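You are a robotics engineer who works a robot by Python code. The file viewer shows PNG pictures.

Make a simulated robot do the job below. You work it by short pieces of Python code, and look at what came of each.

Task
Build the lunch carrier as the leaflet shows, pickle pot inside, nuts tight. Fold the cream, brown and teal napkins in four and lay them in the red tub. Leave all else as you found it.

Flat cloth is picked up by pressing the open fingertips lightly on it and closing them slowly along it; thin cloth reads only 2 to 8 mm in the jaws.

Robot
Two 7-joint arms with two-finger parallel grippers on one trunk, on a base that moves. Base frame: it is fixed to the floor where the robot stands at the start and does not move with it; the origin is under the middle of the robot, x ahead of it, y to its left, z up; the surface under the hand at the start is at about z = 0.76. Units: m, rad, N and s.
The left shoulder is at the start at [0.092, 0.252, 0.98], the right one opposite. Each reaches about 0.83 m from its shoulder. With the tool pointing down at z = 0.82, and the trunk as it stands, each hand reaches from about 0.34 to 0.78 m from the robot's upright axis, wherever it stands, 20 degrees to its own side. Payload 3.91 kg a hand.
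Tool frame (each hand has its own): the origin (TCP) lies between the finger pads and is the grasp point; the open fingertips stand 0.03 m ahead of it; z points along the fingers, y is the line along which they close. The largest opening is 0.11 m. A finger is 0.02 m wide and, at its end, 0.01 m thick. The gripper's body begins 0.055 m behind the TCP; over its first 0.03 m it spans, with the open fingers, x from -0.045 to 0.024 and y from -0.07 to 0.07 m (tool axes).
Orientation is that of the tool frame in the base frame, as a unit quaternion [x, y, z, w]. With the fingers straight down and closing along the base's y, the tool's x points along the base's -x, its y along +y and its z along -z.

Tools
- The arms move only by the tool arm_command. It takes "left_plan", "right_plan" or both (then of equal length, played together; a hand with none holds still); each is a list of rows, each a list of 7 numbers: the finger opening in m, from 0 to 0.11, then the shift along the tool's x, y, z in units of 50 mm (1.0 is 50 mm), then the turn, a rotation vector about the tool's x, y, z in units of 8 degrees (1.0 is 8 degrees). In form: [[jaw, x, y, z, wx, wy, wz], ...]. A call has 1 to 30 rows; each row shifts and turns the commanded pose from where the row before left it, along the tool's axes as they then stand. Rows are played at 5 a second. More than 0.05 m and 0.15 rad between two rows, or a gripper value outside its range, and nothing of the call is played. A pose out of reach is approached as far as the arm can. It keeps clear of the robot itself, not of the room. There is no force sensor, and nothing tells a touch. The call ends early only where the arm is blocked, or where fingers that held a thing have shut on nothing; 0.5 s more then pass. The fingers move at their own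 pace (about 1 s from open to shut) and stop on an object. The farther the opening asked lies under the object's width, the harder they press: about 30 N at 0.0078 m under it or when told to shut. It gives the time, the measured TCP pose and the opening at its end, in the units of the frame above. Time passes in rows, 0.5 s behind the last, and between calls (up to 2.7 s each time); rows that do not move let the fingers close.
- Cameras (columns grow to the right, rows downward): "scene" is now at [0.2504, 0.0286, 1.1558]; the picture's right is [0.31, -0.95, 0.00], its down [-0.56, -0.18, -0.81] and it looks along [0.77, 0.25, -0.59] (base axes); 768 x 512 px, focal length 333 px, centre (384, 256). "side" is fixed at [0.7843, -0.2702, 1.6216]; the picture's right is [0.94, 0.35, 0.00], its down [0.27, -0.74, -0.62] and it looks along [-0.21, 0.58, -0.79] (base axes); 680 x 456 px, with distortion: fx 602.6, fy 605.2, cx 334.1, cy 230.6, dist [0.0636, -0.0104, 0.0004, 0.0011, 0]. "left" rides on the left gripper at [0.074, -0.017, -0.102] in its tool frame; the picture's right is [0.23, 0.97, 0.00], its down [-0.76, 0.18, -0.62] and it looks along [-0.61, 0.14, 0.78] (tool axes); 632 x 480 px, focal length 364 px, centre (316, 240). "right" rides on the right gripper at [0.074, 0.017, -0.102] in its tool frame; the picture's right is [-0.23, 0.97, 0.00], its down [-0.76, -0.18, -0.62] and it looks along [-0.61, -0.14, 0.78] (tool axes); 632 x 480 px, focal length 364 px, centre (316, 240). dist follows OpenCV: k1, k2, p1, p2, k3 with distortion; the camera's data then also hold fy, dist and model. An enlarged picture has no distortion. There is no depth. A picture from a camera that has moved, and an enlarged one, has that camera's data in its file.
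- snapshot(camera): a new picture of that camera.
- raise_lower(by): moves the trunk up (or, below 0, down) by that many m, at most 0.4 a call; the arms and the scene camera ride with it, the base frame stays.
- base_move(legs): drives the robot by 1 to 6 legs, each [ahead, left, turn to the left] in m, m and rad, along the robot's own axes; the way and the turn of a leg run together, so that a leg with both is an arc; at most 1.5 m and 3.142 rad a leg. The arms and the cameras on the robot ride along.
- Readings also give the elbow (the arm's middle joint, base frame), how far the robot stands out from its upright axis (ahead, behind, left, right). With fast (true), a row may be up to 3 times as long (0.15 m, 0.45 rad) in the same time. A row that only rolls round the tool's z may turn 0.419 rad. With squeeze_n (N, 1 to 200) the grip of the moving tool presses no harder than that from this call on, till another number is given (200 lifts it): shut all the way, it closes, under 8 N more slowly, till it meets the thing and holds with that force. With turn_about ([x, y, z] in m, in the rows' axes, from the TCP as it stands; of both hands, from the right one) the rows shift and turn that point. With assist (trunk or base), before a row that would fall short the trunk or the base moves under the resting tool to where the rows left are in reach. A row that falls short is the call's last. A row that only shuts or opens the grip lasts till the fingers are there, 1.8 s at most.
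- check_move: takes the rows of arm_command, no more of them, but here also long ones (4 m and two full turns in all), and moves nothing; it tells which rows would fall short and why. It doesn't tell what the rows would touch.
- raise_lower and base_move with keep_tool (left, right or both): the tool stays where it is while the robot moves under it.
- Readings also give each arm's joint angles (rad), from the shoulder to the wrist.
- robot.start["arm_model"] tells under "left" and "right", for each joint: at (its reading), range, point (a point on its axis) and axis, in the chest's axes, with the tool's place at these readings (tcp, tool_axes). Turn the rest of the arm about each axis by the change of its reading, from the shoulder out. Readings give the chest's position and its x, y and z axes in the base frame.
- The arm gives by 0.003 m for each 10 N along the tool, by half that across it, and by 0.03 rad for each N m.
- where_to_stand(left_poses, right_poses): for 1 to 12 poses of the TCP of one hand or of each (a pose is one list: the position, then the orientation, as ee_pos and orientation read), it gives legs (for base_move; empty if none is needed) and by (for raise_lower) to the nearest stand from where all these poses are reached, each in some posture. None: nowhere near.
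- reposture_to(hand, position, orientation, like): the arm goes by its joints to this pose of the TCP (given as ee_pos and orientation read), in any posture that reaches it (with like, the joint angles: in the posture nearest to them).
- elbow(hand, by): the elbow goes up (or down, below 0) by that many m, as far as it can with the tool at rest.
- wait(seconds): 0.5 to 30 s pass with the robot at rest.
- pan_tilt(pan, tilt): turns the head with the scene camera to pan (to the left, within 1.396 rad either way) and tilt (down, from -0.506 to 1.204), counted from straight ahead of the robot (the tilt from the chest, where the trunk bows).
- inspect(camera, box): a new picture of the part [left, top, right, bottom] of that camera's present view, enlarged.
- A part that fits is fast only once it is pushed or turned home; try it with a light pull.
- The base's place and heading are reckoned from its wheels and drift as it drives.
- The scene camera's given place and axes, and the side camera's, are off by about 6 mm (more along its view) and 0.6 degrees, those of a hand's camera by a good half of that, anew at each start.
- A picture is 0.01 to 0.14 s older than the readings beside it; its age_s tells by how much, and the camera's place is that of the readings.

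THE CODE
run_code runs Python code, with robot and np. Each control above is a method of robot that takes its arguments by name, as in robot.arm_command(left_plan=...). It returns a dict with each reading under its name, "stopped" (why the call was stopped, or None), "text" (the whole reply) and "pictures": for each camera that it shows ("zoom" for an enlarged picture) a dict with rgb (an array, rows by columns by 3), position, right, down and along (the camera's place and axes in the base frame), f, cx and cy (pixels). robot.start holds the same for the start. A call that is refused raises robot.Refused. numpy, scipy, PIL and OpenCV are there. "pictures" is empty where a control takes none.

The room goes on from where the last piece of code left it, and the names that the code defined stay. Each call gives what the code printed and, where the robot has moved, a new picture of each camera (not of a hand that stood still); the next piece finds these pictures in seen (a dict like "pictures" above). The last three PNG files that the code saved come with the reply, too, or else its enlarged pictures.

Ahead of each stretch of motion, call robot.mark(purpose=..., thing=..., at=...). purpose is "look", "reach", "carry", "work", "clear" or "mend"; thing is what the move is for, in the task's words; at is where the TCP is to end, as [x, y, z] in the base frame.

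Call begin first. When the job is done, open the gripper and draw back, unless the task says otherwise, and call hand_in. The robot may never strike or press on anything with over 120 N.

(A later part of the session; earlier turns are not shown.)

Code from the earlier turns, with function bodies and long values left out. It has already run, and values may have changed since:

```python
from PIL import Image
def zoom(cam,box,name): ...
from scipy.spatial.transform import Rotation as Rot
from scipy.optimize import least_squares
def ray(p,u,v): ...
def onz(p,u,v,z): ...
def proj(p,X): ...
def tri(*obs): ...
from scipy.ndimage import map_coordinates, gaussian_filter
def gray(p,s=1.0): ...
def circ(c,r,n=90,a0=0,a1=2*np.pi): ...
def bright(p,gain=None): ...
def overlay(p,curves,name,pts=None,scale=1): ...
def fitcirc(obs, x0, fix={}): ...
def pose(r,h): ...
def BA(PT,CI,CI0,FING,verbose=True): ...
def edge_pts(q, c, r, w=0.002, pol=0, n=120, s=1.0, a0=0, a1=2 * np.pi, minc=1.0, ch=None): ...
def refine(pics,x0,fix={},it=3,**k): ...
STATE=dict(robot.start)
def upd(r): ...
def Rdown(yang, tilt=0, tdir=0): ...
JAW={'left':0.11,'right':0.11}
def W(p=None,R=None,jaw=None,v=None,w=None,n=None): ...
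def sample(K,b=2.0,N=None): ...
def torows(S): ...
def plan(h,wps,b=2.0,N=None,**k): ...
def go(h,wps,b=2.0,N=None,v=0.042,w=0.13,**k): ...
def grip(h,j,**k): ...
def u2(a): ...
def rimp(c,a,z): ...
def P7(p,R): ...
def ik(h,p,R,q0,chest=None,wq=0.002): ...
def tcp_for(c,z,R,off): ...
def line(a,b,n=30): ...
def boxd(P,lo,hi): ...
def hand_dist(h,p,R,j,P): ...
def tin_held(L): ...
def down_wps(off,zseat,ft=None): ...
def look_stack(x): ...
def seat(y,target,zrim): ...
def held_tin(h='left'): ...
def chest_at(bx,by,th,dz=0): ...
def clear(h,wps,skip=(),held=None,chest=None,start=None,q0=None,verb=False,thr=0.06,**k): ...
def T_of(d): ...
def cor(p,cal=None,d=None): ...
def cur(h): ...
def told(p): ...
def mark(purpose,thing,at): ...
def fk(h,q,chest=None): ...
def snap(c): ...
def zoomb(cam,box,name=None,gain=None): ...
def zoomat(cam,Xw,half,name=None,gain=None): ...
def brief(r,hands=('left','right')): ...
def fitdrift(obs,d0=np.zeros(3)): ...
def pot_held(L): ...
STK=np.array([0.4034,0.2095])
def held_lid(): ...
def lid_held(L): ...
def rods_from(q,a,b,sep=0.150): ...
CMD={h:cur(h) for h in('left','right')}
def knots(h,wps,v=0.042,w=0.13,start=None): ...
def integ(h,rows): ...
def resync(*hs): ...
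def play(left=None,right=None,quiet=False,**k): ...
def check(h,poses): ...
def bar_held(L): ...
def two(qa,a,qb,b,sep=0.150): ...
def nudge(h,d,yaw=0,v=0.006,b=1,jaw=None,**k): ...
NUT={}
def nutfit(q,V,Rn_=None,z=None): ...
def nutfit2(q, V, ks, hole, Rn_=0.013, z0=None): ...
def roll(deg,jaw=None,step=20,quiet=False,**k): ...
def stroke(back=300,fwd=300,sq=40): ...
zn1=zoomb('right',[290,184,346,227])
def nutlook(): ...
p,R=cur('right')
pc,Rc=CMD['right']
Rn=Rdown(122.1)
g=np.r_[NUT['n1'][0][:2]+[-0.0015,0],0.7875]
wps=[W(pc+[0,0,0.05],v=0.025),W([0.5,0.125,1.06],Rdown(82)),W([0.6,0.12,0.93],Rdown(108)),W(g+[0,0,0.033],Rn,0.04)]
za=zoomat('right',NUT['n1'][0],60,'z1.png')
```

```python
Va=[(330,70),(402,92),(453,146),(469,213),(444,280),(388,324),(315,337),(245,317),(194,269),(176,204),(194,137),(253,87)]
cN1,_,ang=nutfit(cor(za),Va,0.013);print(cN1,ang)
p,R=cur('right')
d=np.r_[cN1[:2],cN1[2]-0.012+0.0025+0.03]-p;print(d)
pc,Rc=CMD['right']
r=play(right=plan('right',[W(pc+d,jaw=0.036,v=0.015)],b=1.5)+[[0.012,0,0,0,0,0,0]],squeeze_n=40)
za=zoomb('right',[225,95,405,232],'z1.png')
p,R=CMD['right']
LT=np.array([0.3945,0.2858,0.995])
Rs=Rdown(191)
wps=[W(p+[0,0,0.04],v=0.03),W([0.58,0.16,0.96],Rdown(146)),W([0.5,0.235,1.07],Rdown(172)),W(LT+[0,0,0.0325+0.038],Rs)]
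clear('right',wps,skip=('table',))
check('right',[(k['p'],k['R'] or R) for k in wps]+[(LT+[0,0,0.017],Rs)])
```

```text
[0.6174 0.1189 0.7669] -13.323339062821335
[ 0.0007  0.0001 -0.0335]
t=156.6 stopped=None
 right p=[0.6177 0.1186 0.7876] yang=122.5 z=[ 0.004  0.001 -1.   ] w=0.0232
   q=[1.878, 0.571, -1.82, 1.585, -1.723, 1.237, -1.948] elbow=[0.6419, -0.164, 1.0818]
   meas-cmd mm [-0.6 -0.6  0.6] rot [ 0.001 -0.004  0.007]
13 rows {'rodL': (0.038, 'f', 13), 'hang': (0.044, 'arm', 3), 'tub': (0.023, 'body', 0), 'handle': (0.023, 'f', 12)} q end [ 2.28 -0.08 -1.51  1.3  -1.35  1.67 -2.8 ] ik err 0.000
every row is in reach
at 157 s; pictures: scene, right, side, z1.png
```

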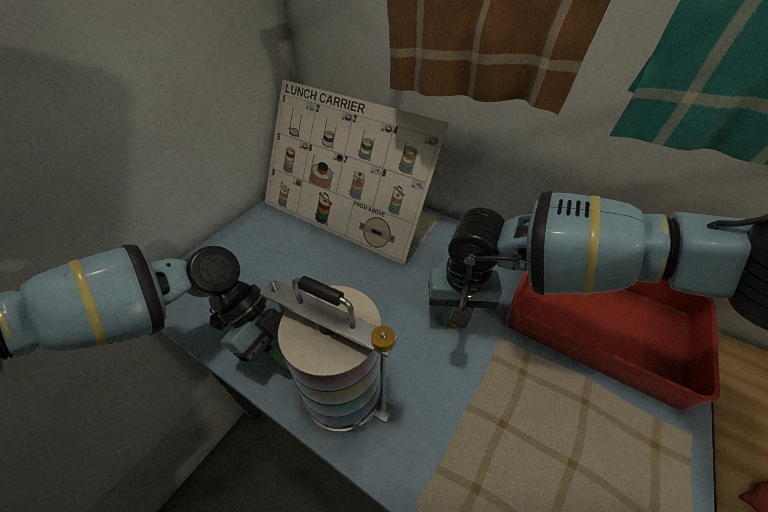

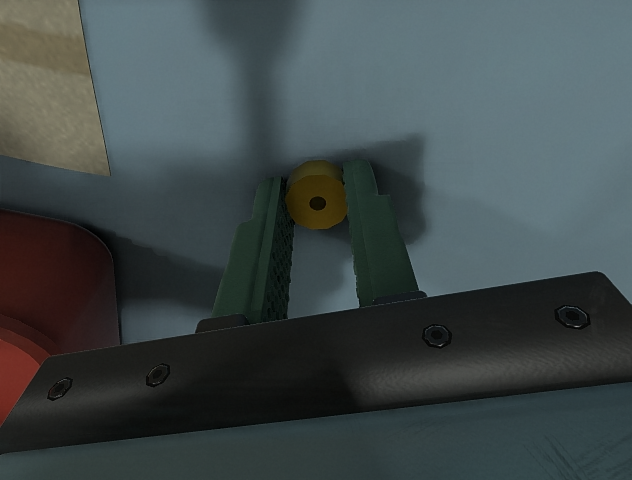

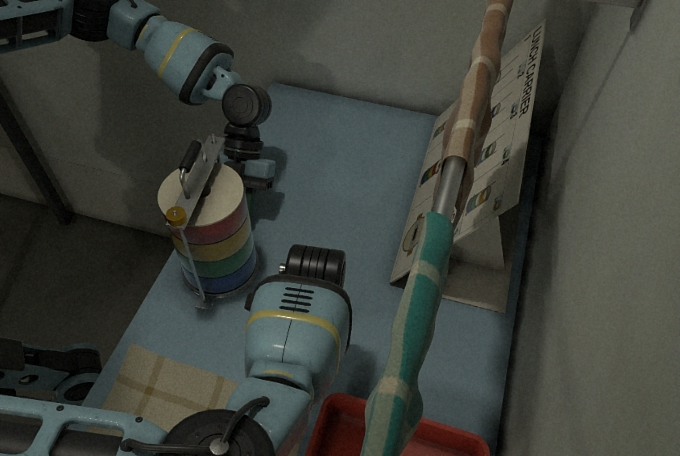

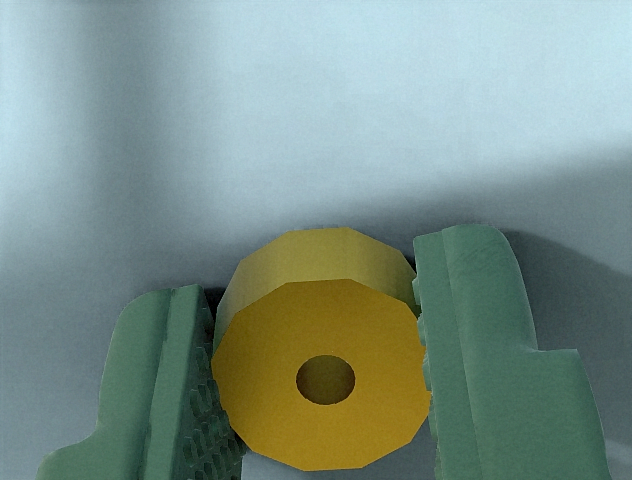

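```python
mark("carry","second nut onto the left rod",LT+[0,0,0.02])
r=go('right',wps)
za=zoomb('right',[225,95,405,232],'z1.png')
zs=zoomat('scene',LT+[0,0,0.025],50,'z2.png')
```

```text
t=159.7 stopped=None
 right p=[0.3925 0.2836 1.0662] yang=-168.8 z=[ 0.006  0.001 -1.   ] w=0.0232
   q=[2.295, -0.08, -1.515, 1.318, -1.337, 1.669, -2.787] elbow=[0.5239, 0.014, 1.2199]
   meas-cmd mm [-2.  -2.2  0.7] rot [ 0.001 -0.006  0.003]
at 160 s; pictures: scene, right, side, z1.png, z2.png
```

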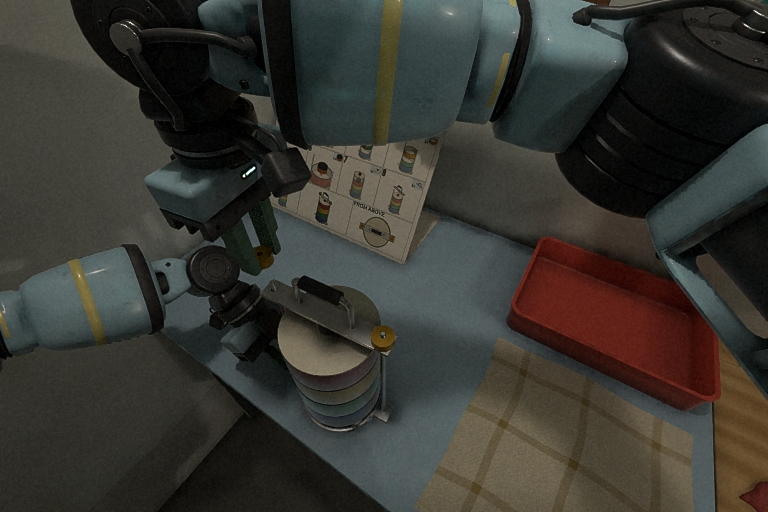

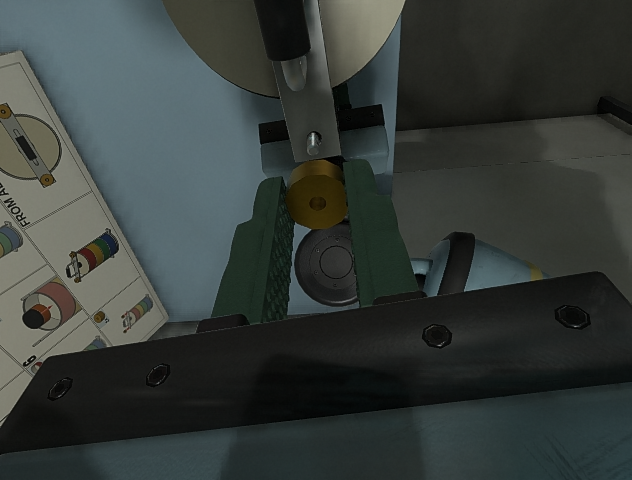

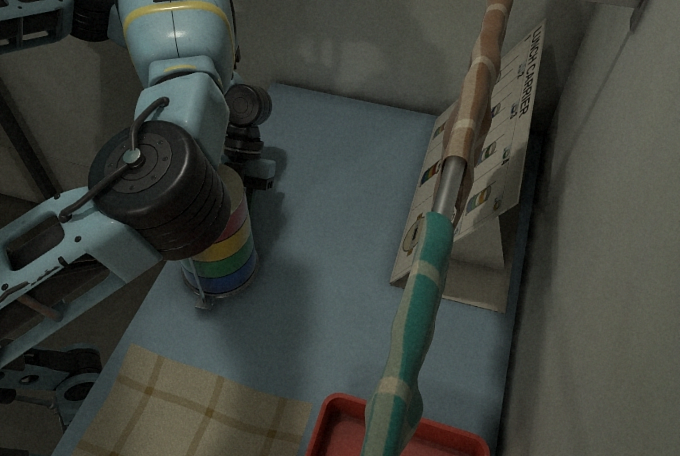

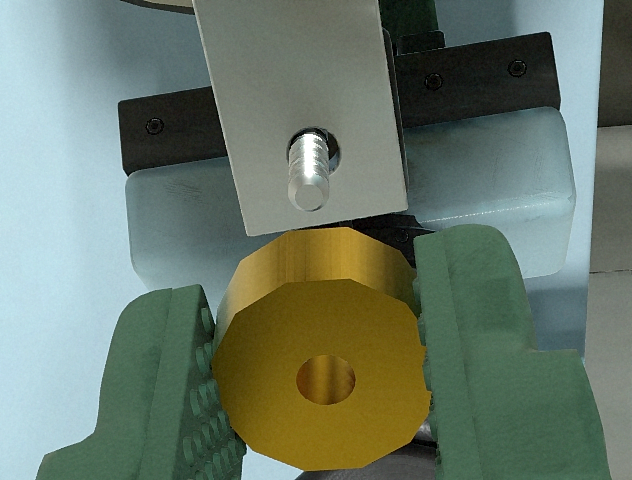

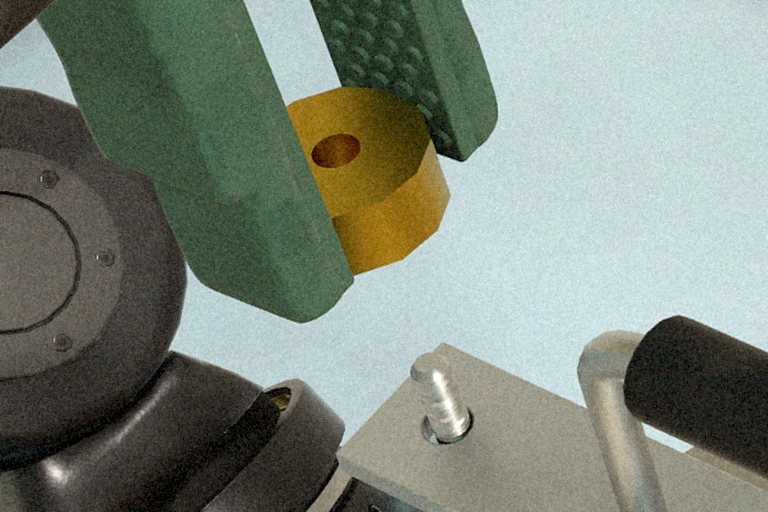

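```python
ca=cor(za);cs_=cor(zs);p,R=cur('right')
x,e=nutfit2(ca,np.array([(288,281),(350,279),(407,445),(361,469),(302,471),(251,450),(213,362),(238,312)]),[0,1,5,6,7,8,10,11],(326,380),z0=p[2]-0.0205)
print(x,e,'in tool',R.inv().apply(x[:3]-p)*1000)
rod_true=onz(cs_,428,364,0.998);print(rod_true)
def res(D):
    return np.r_[(proj(ca,x[:3]+D)[0]-[308,198])/ca['f']*0.19,(proj(cs_,rod_true-D)[0]-[336,151])/cs_['f']*0.39]*1000
s=least_squares(res,[0,0,-0.05],x_scale=0.001);D=s.x;print(D*1000,s.fun,'rod told',x[:3]+D)
```

```text
[ 0.3924  0.2832  1.0459 -1.2944] 1.1842551707151432 in tool [ 0.3989  0.2357 20.2593]
[0.393  0.2818 0.998 ]
[  2.2587   2.2441 -51.3788] [ 0.0934  0.0842 -0.1126 -0.005 ] rod told [0.3947 0.2855 0.9946]
at 160 s; pictures: none, as the robot has not moved
```

```python
pc,Rc=CMD['right'];dxy=np.array([D[0],D[1],0])
r=go('right',[W(pc+dxy+[0,0,-0.032],v=0.014),W(pc+dxy+[0,0,-0.044],v=0.004),W(pc+dxy+[0,0,D[2]-0.0035],v=0.004)],b=1)
nutlook()
```

```text
t=162.0 stopped=None
 right p=[0.3943 0.2858 1.0172] yang=-168.8 z=[ 0.004 -0.001 -1.   ] w=0.0236
   q=[2.217, -0.073, -1.567, 1.349, -1.398, 1.602, -2.777] elbow=[0.5299, 0.017, 1.1932]
   meas-cmd mm [-2.4 -2.2  6.6] rot [-0.001 -0.004  0.003]
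left [0.3932 0.3015 0.7949] 0.0278
at 162 s; pictures: scene, right, side, z1.png
```

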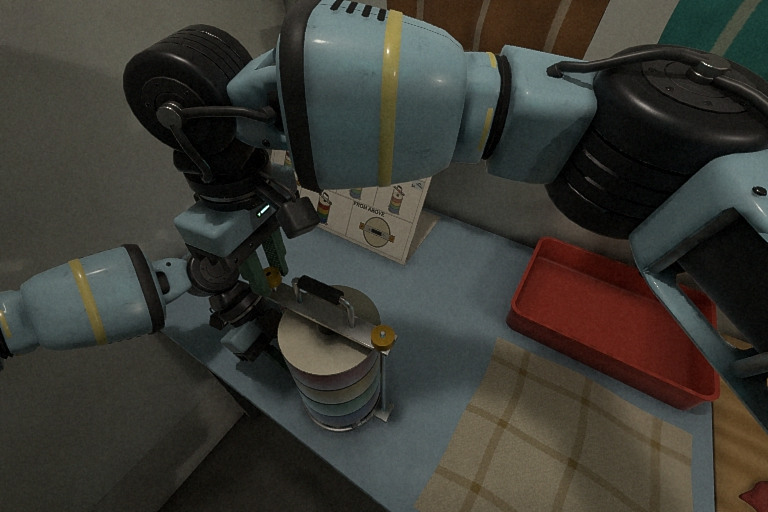

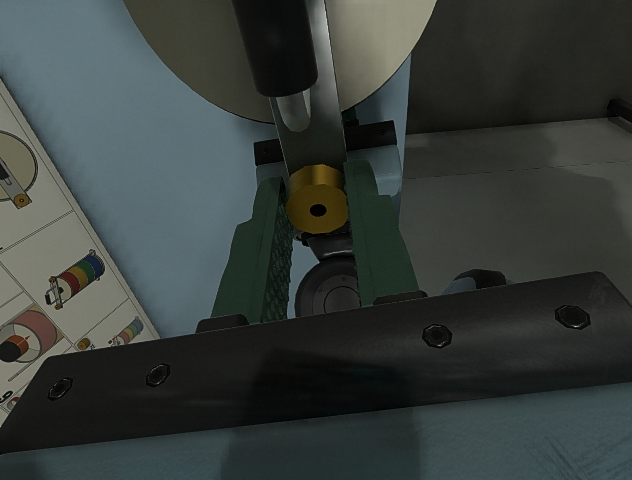

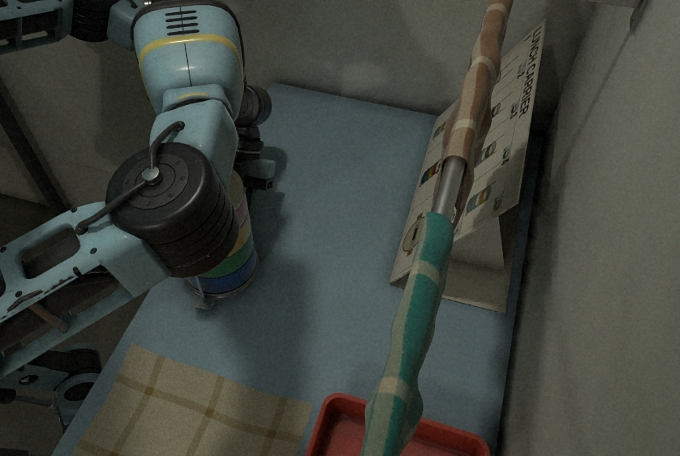

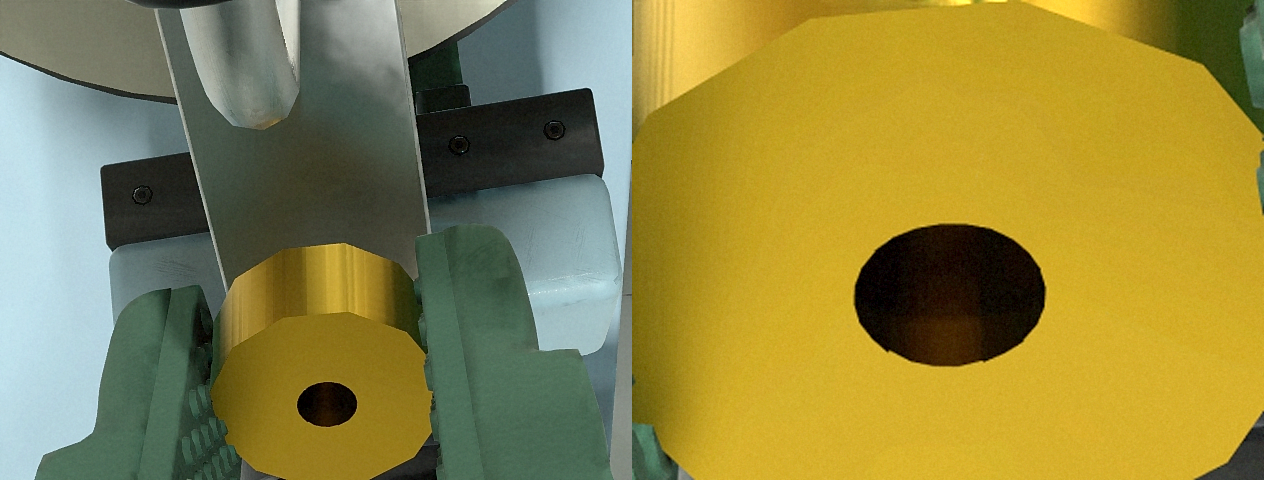

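```python
zs=zoomat('scene',LT+[0,0,0.0],36,'z2.png')
za=zoomb('right',[255,145,385,244],'z1.png')
print(cur('right')[0],proj(cor(zs),rod_true))
```

```text
[0.3943 0.2858 1.0172] [[393.374  257.9806]]
at 162 s; pictures: z2.png, z1.png
```

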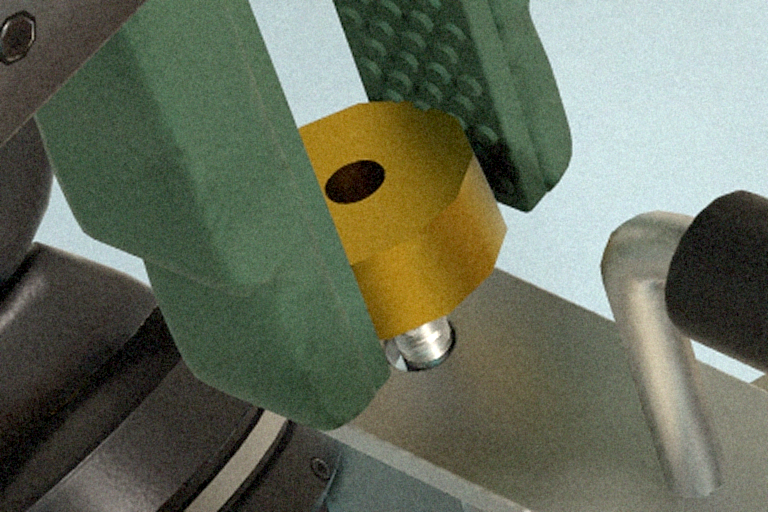

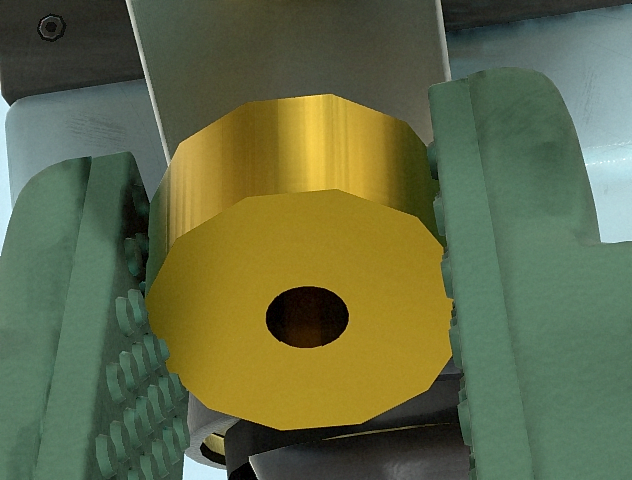

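```python
def nutpose(q,top,bot,hole,p,R,ang0):
    def pts(x):
        Rn=Rot.from_rotvec([x[3],x[4],0])*Rot.from_euler('z',x[5])
        f=lambda k,h:x[:3]+Rn.apply([0.013*np.cos(-k*np.pi/6),0.013*np.sin(-k*np.pi/6),-h])
        return np.array([f(k,0) for k in top]+[f(k,0.012) for k in bot]+[x[:3]]),Rn
    uv=np.array(list(top.values())+list(bot.values())+[hole])
    s=least_squares(lambda x:(proj(q,pts(x)[0])-uv).ravel(),np.r_[p+R.apply([0,0,0.02]),0,0,ang0],x_scale=[.001]*3+[.05]*3)
    Rn=pts(s.x)[1];ax=Rn.apply([0,0,1.])
    print('top',s.x[:3],'axis',ax,'tilt',np.degrees(np.arccos(ax[2])).round(1),'rms',np.sqrt(np.mean(s.fun**2)).round(2),'| in tool top',R.inv().apply(s.x[:3]-p)*1000,'axis',R.inv().apply(ax),'bottom',s.x[:3]-ax*0.012)
    return s.x[:3],ax
p,R=cur('right')
top,ax=nutpose(cor(za),{0:(248,197),1:(335,189),2:(412,215),5:(429,396),6:(367,426),7:(285,430),8:(212,409),10:(145,299),11:(176,238)},{0:(248,103),1:(330,95),2:(402,121),11:(180,142)},(307,317),p,R,-1.29)
LTt=np.array([0.3947,0.2855,0.9946]);d=LTt-top;print('rod top relative to nut: along',d@ax*1000,'radial',(d-(d@ax)*ax)*1000)
cs_=cor(zs);print('scene top hole',proj(cs_,top+rod_true-LTt),'rod in bar hole',proj(cs_,rod_true-[0,0,0.016]))
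```

```text
top [0.394  0.2863 1.0004] axis [0.001  0.1234 0.9924] tilt 7.1 rms 2.11 | in tool top [-0.5539  0.2625 16.7829] axis [-0.119  -0.0289 -0.9925] bottom [0.394  0.2848 0.9885]
rod top relative to nut: along -5.866874517547432 radial [ 0.679  -0.0603  0.0068]
scene top hole [[370.7732 225.5521]] rod in bar hole [[428.0135 345.6843]]
at 162 s; pictures: none, as the robot has not moved
```

```python
off_t=rod_true-LTt
j=STATE['right_width']
tips=np.array([p+off_t+R.apply([sx*0.01,sy*(j/2+th),0.03]) for sx in(-1,1) for sy in(-1,1) for th in(0,0.008)])
print(proj(cs_,tips))
overlay(cs_,[tips,circ(top+off_t,0.013,24),line(rod_true,rod_true-[0,0,0.016],8)],'z1.png')
print('hole in bar',onz(cs_,421,343,0.9825),'post',onz(cs_,694,478,0.982))
q=cor(snap('right'));print('hand cam: post base',onz(q,297,121,0.979))
zs2=zoomat('scene',np.r_[STK,0.93],130,'z2.png')
print(cur('left'),cs_['position'])
```

```text
[[397.7536 198.8613]
 [439.4763 150.8042]
 [268.5918 347.6327]
 [222.6179 400.5864]
 [540.8931 252.4367]
 [581.4565 203.0761]
 [415.2351 405.3468]
 [370.4775 459.8113]]
hole in bar [0.3927 0.2824 0.9825] post [0.3972 0.2434 0.982 ]
hand cam: post base [0.4011 0.2589 0.979 ]
(array([0.3932, 0.3015, 0.7949]), Rotation.from_matrix(array([[-0.0894,  0.993 ,  0.0771],
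                            [ 0.7624,  0.1181, -0.6362],
                            [-0.6409,  0.0019, -0.7677]]))) [0.2652 0.0272 1.3074]
at 162 s; pictures: z1.png, z2.png
```

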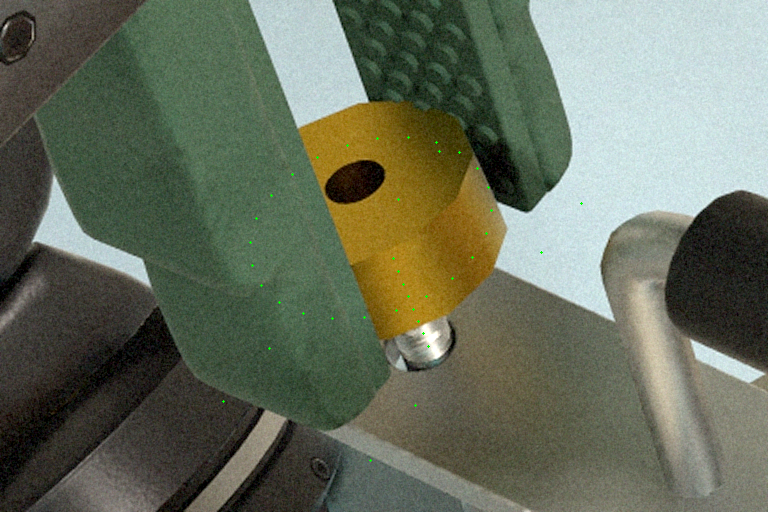

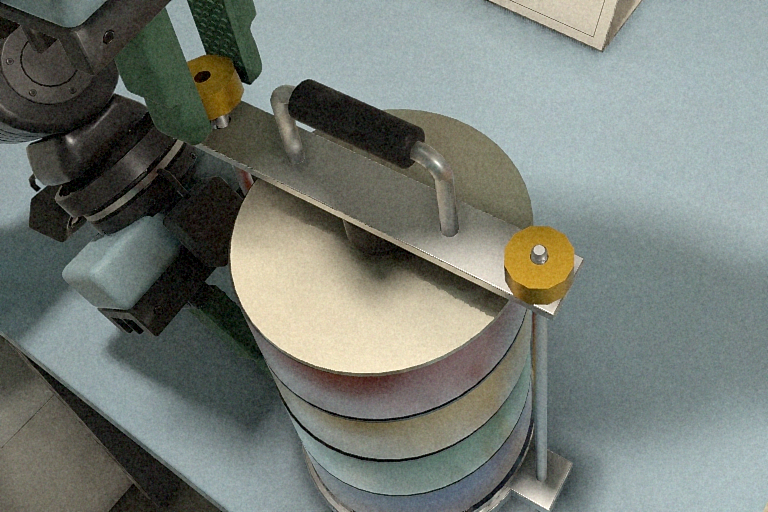

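```python
zq=zoomb('right',[225,40,405,177],'z1.png');q=cor(zq)
g_=gaussian_filter(q['rgb'].astype(float).mean(2),1)
print(STATE['right_ee_pos'],robot.snapshot(camera='right')['text'])
```

```text
[0.3884, 0.2897, 1.0172] taken
at 162 s; pictures: z1.png
```

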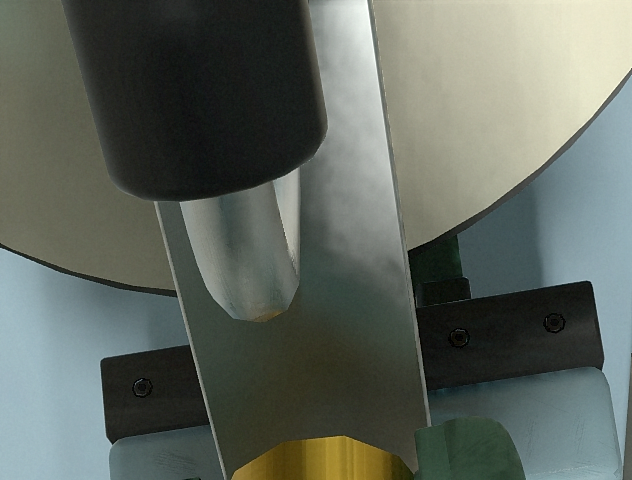

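```python
def width(q,e1,e2,z):
    a=[onz(q,*u,z) for u in e1];b=[onz(q,*u,z) for u in e2];d=a[1]-a[0];d/=np.linalg.norm(d);n=np.array([-d[1],d[0],0])
    return abs((np.mean(b,0)-a[0])@n),a[0],b[0]
for z in(0.973,0.976,0.979): print(z,'now',width(q,[(155,205),(224,478)],[(371,0),(430,425)],z),'\n   before',width(ca,[(194,0),(246,236)],[(381,0),(409,209)],z))
print('screws',tri((ca,154,126),(q,142,386)),tri((ca,517,68),(q,553,323)))
print(ca['position'],q['position'],cur('right')[0]+cur('right')[1].apply([0.074,0.017,-0.102]))
```

```text
0.973 now (np.float64(0.026627628365475702), array([0.4117, 0.2519, 0.973 ]), array([0.3876, 0.2326, 0.973 ])) 
   before (np.float64(0.02724067962515405), array([0.4108, 0.2636, 0.973 ]), array([0.3832, 0.2646, 0.973 ]))
0.976 now (np.float64(0.026073694485197293), array([0.4113, 0.251 , 0.976 ]), array([0.3877, 0.2321, 0.976 ])) 
   before (np.float64(0.02681770963982665), array([0.4104, 0.2626, 0.976 ]), array([0.3833, 0.2637, 0.976 ]))
0.979 now (np.float64(0.02551976060491893), array([0.4109, 0.25  , 0.979 ]), array([0.3878, 0.2316, 0.979 ])) 
   before (np.float64(0.026394739654499268), array([0.4101, 0.2617, 0.979 ]), array([0.3835, 0.2627, 0.979 ]))
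screws (array([0.4429, 0.349 , 0.8084]), [0.0003, 0.0003]) (array([0.3409, 0.3291, 0.8262]), [0.0006, 0.0006])
[0.3905 0.2045 1.1662] [0.3924 0.2068 1.1172] [0.3915 0.21   1.1193]
at 162 s; pictures: none, as the robot has not moved
```

```python
nt=R.inv().apply(top-p);nax=R.inv().apply(ax)
pc,Rc=CMD['right']
rv=np.cross(ax,[0,0,1.]);Rfix=Rot.from_rotvec(rv/np.linalg.norm(rv)*np.arccos(ax[2]))
bot_t=nt-nax*0.012
Rn2=Rfix*Rc
pn=pc+Rc.apply(bot_t)-Rn2.apply(bot_t)+[0,0,0.018]
mark("mend","second nut, lifted off the rod's tip",pn)
r=go('right',[W(pc+[0,0,0.014],v=0.007),W(pn,Rn2,v=0.005,w=0.06)],b=1)
zs=zoomat('scene',LT+[0,0,0.008],36,'z2.png')
za=zoomb('right',[255,145,385,244],'z1.png')
```

```text
t=163.4 stopped=None
 right p=[0.3955 0.2825 1.0298] yang=-169.0 z=[ 0.002  0.123 -0.992] w=0.0232
   q=[2.231, 0.002, -1.541, 1.487, -1.459, 1.517, -2.71] elbow=[0.548, -0.0009, 1.1991]
   meas-cmd mm [-1.3 -2.   1.3] rot [ 0.    -0.001  0.002]
at 163 s; pictures: scene, right, side, z2.png, z1.png
```

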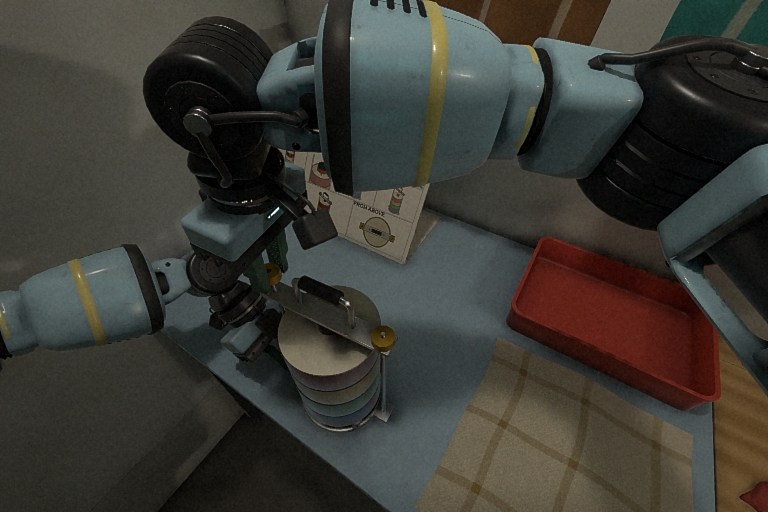

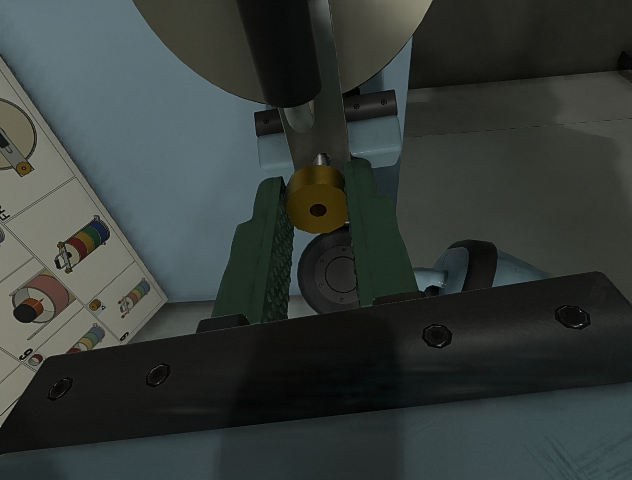

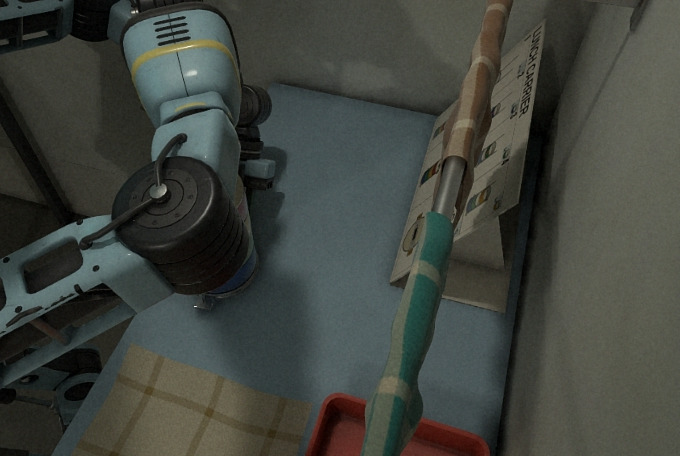

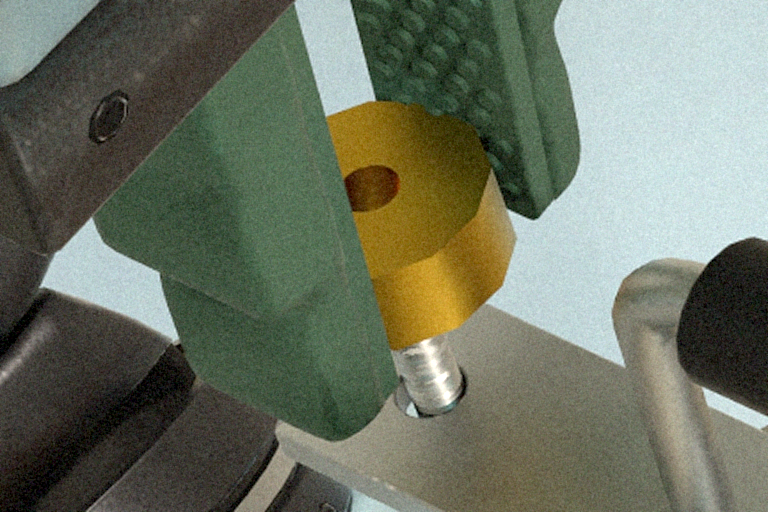

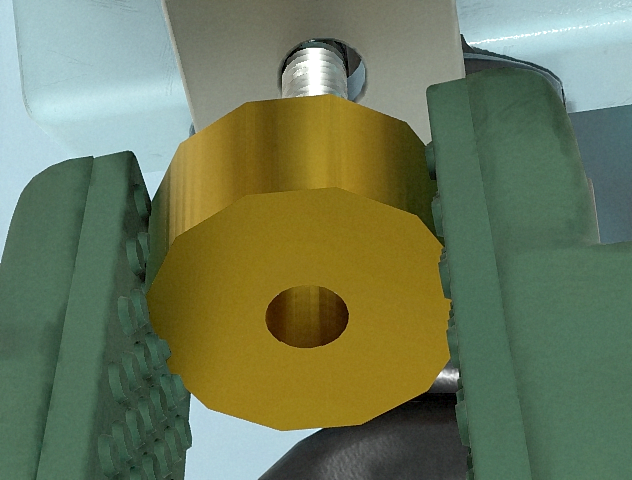

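```python
z6a=zoomb('right',[290,140,352,187],'z1.png')
z6s=zoomat('scene',rod_true+[0,0,0.001],26,'z2.png')
p,R=cur('right')
top,ax=nutpose(cor(za),{0:(248,196),1:(334,188),2:(412,214),5:(429,395),6:(367,425),7:(285,430),8:(212,409),10:(145,298),11:(176,237)},{0:(248,103),1:(330,95),2:(402,121),11:(180,142)},(307,316.5),p,R,-1.29)
```

```text
top [0.3952 0.2851 1.0131] axis [ 0.0019 -0.0052  1.    ] tilt 0.3 rms 1.98 | in tool top [-0.5483  0.1931 16.8808] axis [-0.1154 -0.0262 -0.993 ] bottom [0.3952 0.2851 1.0011]
at 163 s; pictures: z1.png, z2.png
```

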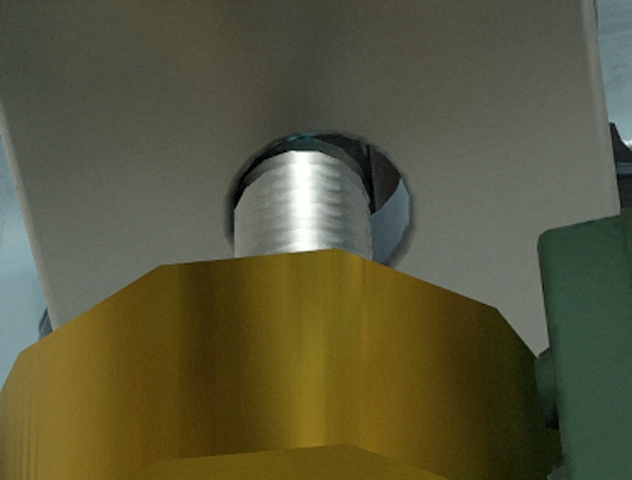

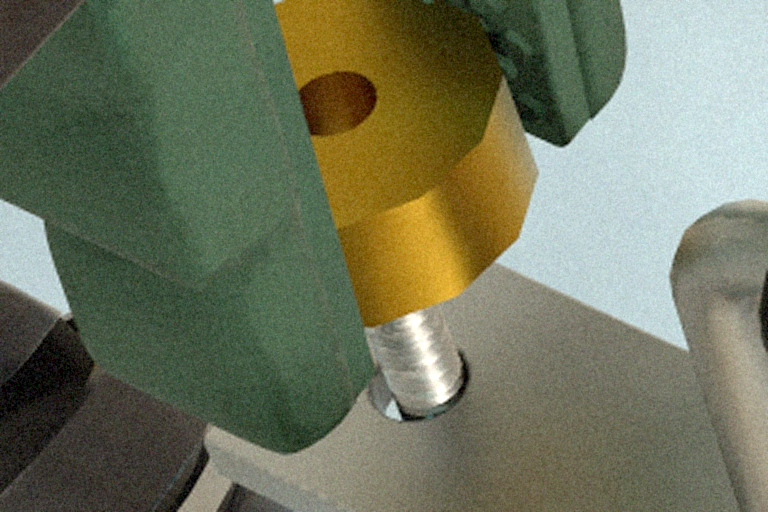

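```python
c6a,c6s=cor(z6a),cor(z6s)
print('rod axis in scene',proj(c6s,[rod_true-[0,0,h] for h in(0.008,0.012,0.016)]))
hole_true=onz(c6s,418,383,0.9826);print('hole true',hole_true,hole_true-rod_true)
def lin(q,X0,uv):
    a,b=proj(q,[X0,X0-[0,0,0.016]]);d=(b-a)/np.linalg.norm(b-a);return np.cross(np.r_[d,0],np.r_[np.array(uv)-a,0])[2]
ka,ks=0.15/c6a['f']*1000,0.39/c6s['f']*1000
def res(o):  # true = told + o
    return np.r_[(proj(c6a,hole_true-o)[0]-[319,217])*ka,lin(c6a,rod_true-o,(303,230))*ka,(proj(c6s,top+o)[0]-[335,103])*ks]
s=least_squares(res,np.zeros(3),x_scale=0.001);o=s.x;print('o',o*1000,s.fun.round(2))
print('rod told',rod_true-o,'rod - nut top (mm)',(rod_true-o-top)*1000)
print('hole dia at this depth',np.linalg.norm(onz(c6a,225,215,0.9826-o[2])-onz(c6a,413,219,0.9826-o[2])),'rod dia',np.linalg.norm(onz(c6a,235,230,0.9826-o[2])-onz(c6a,371,230,0.9826-o[2])))
print('rod line residual in scene',lin(c6s,rod_true,(408,330))*ks,lin(c6s,rod_true,(425,385))*ks)
```

```text
rod axis in scene [[407.8174 326.5984]
 [419.729  356.7115]
 [431.4707 386.3949]]
hole true [0.3924 0.2825 0.9826] [-0.0006  0.0007 -0.0154]
o [-1.0128 -3.3314  3.8558] [-0.03  0.05 -0.05 -0.04 -0.02]
rod told [0.3941 0.2851 0.9941] rod - nut top (mm) [ -1.1451   0.0427 -18.9655]
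hole dia at this depth 0.008390303132366517 rod dia 0.0060826536974242645
rod line residual in scene 0.08564160347543094 0.43588600539387584
at 163 s; pictures: none, as the robot has not moved
```

```python
pc,Rc=CMD['right'];dxy=np.array([-0.00115,0.0001,0])
mark("mend","second nut onto the left rod",p+dxy+[0,0,-0.019])
r=go('right',[W(pc+dxy+[0,0,-0.004],v=0.002),W(pc+dxy+[0,0,-0.010],v=0.0015)],b=1)
zs=zoomat('scene',rod_true+[0,0,0.001],26,'z2.png')
za=zoomb('right',[255,145,385,244],'z1.png')
```

```text
t=165.0 stopped=None
 right p=[0.3934 0.2825 1.0194] yang=-169.0 z=[ 0.002  0.123 -0.992] w=0.0232
   q=[2.215, 0.0, -1.553, 1.494, -1.473, 1.503, -2.704] elbow=[0.548, 0.0, 1.1931]
   meas-cmd mm [-2.2 -2.1  0.9] rot [ 0.    -0.001  0.002]
at 165 s; pictures: scene, right, side, z2.png, z1.png
```

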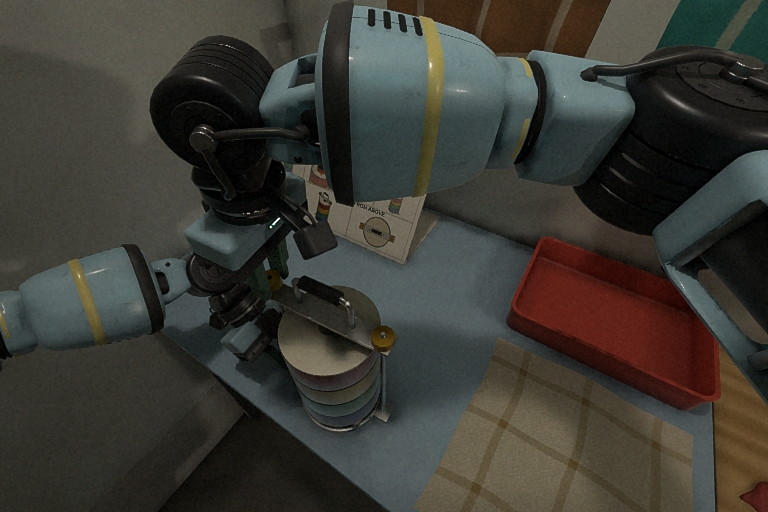

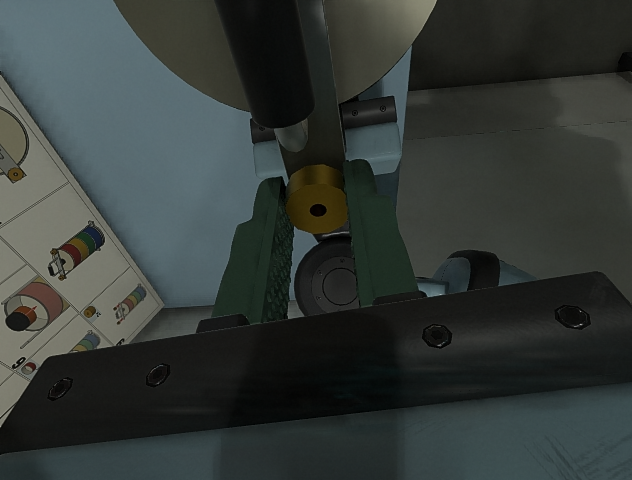

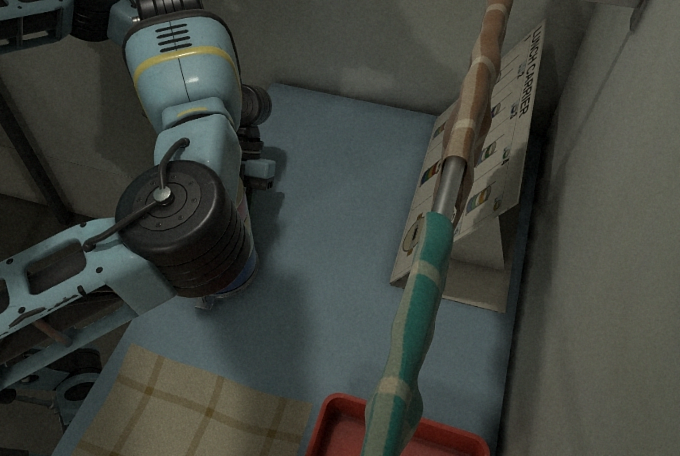

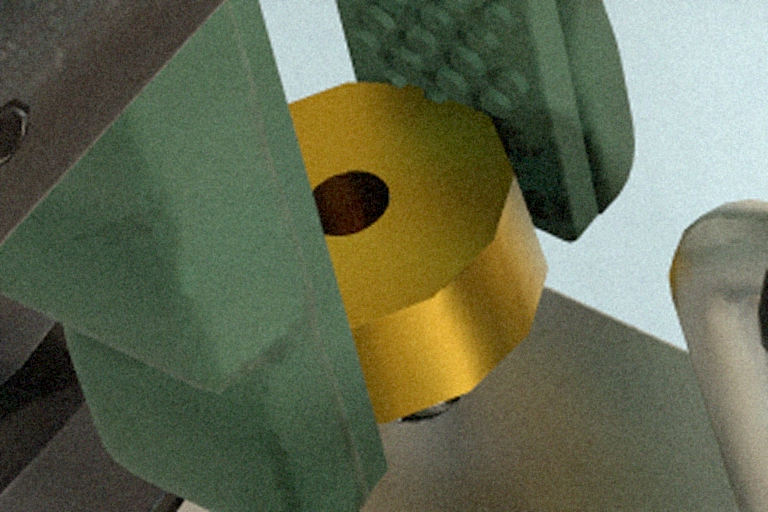

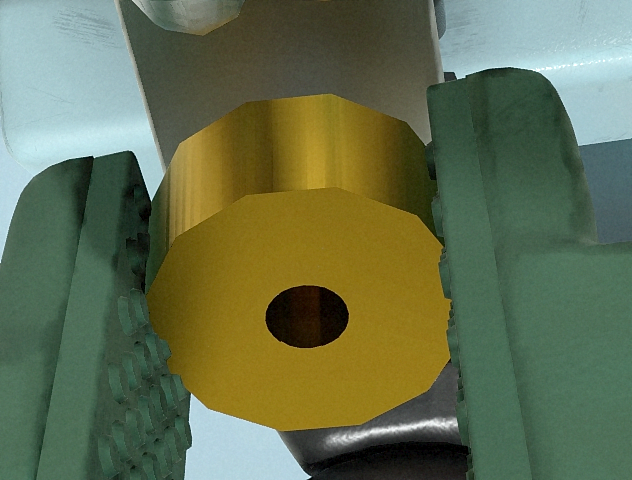

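```python
r=nudge('right',[0.0005,0,-0.007],v=0.002)
zs=zoomat('scene',rod_true+[0,0,0.001],26,'z2.png')
za=zoomb('right',[255,145,385,244],'z1.png')
```

```text
t=166.3 stopped=None
 right p=[0.3943 0.2825 1.0127] yang=-169.0 z=[ 0.002  0.123 -0.992] w=0.0232
   q=[2.204, 0.002, -1.56, 1.497, -1.482, 1.496, -2.704] elbow=[0.5489, 0.0001, 1.19]
   meas-cmd mm [-1.8 -2.1  1.2] rot [ 0.    -0.001  0.002]
at 166 s; pictures: scene, right, side, z2.png, z1.png
```

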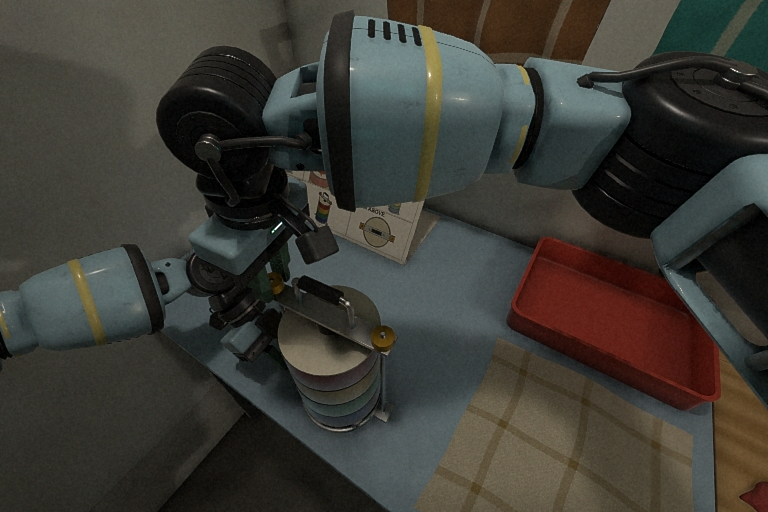

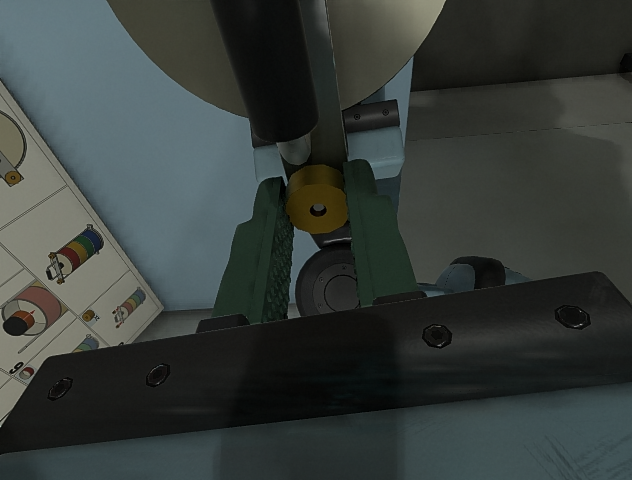

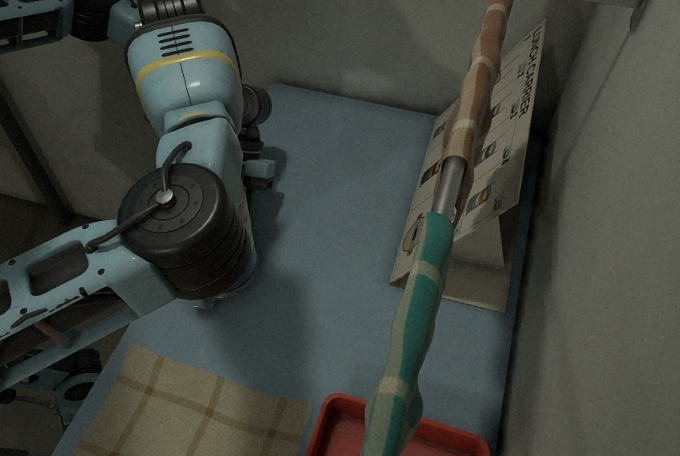

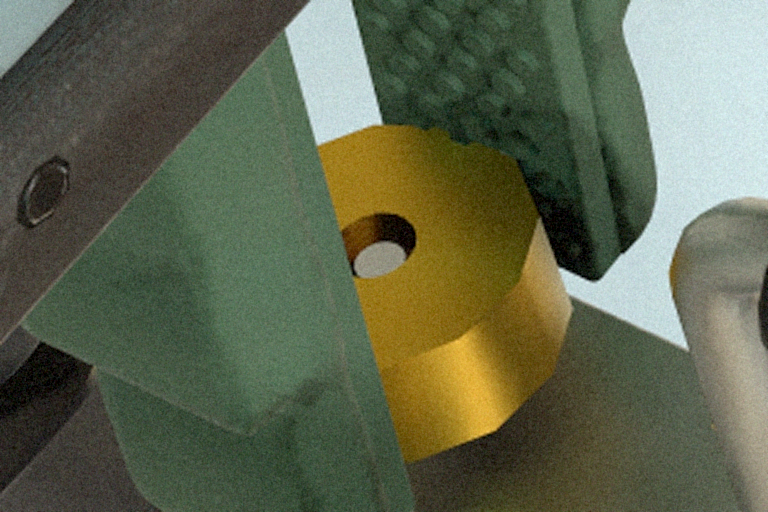

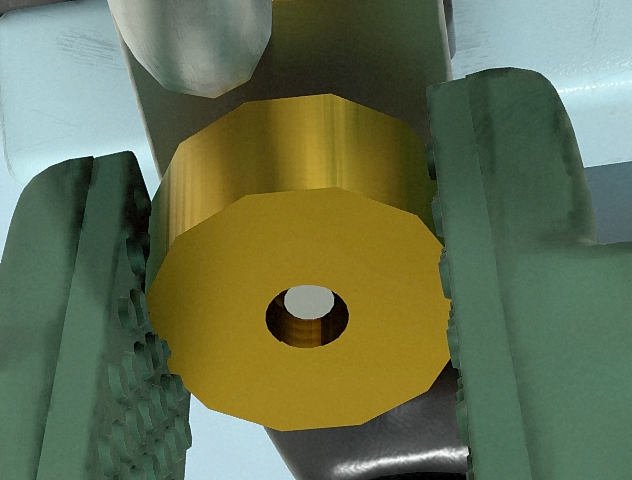

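```python
rt=onz(cor(za),309,302,0.9941);print(rt)
p,R=cur('right');pc,Rc=CMD['right'];err=p-pc
mark("mend","second nut, gripped square again",[rt[0],rt[1],1.014])
r=play(right=[[0.033,0,0,0,0,0,0]]+plan('right',[W(np.array([rt[0],rt[1]+0.0003,1.0145])-err,Rdown(191),0.033,w=0.06)],b=1))
za=zoomb('right',[255,145,385,244],'z1.png')
zs=zoomat('scene',rod_true+[0,0,0.001],26,'z2.png')
```

```text
[0.3939 0.2856 0.9941]
t=168.2 stopped=None
 right p=[0.3936 0.2864 1.014 ] yang=-168.4 z=[ 0.003  0.003 -1.   ] w=0.0331
   q=[2.21, -0.073, -1.567, 1.356, -1.408, 1.599, -2.779] elbow=[0.5298, 0.0168, 1.1909]
   meas-cmd mm [-2.1 -1.6  0.7] rot [ 0.003 -0.003  0.01 ]
at 168 s; pictures: scene, right, side, z1.png, z2.png
```

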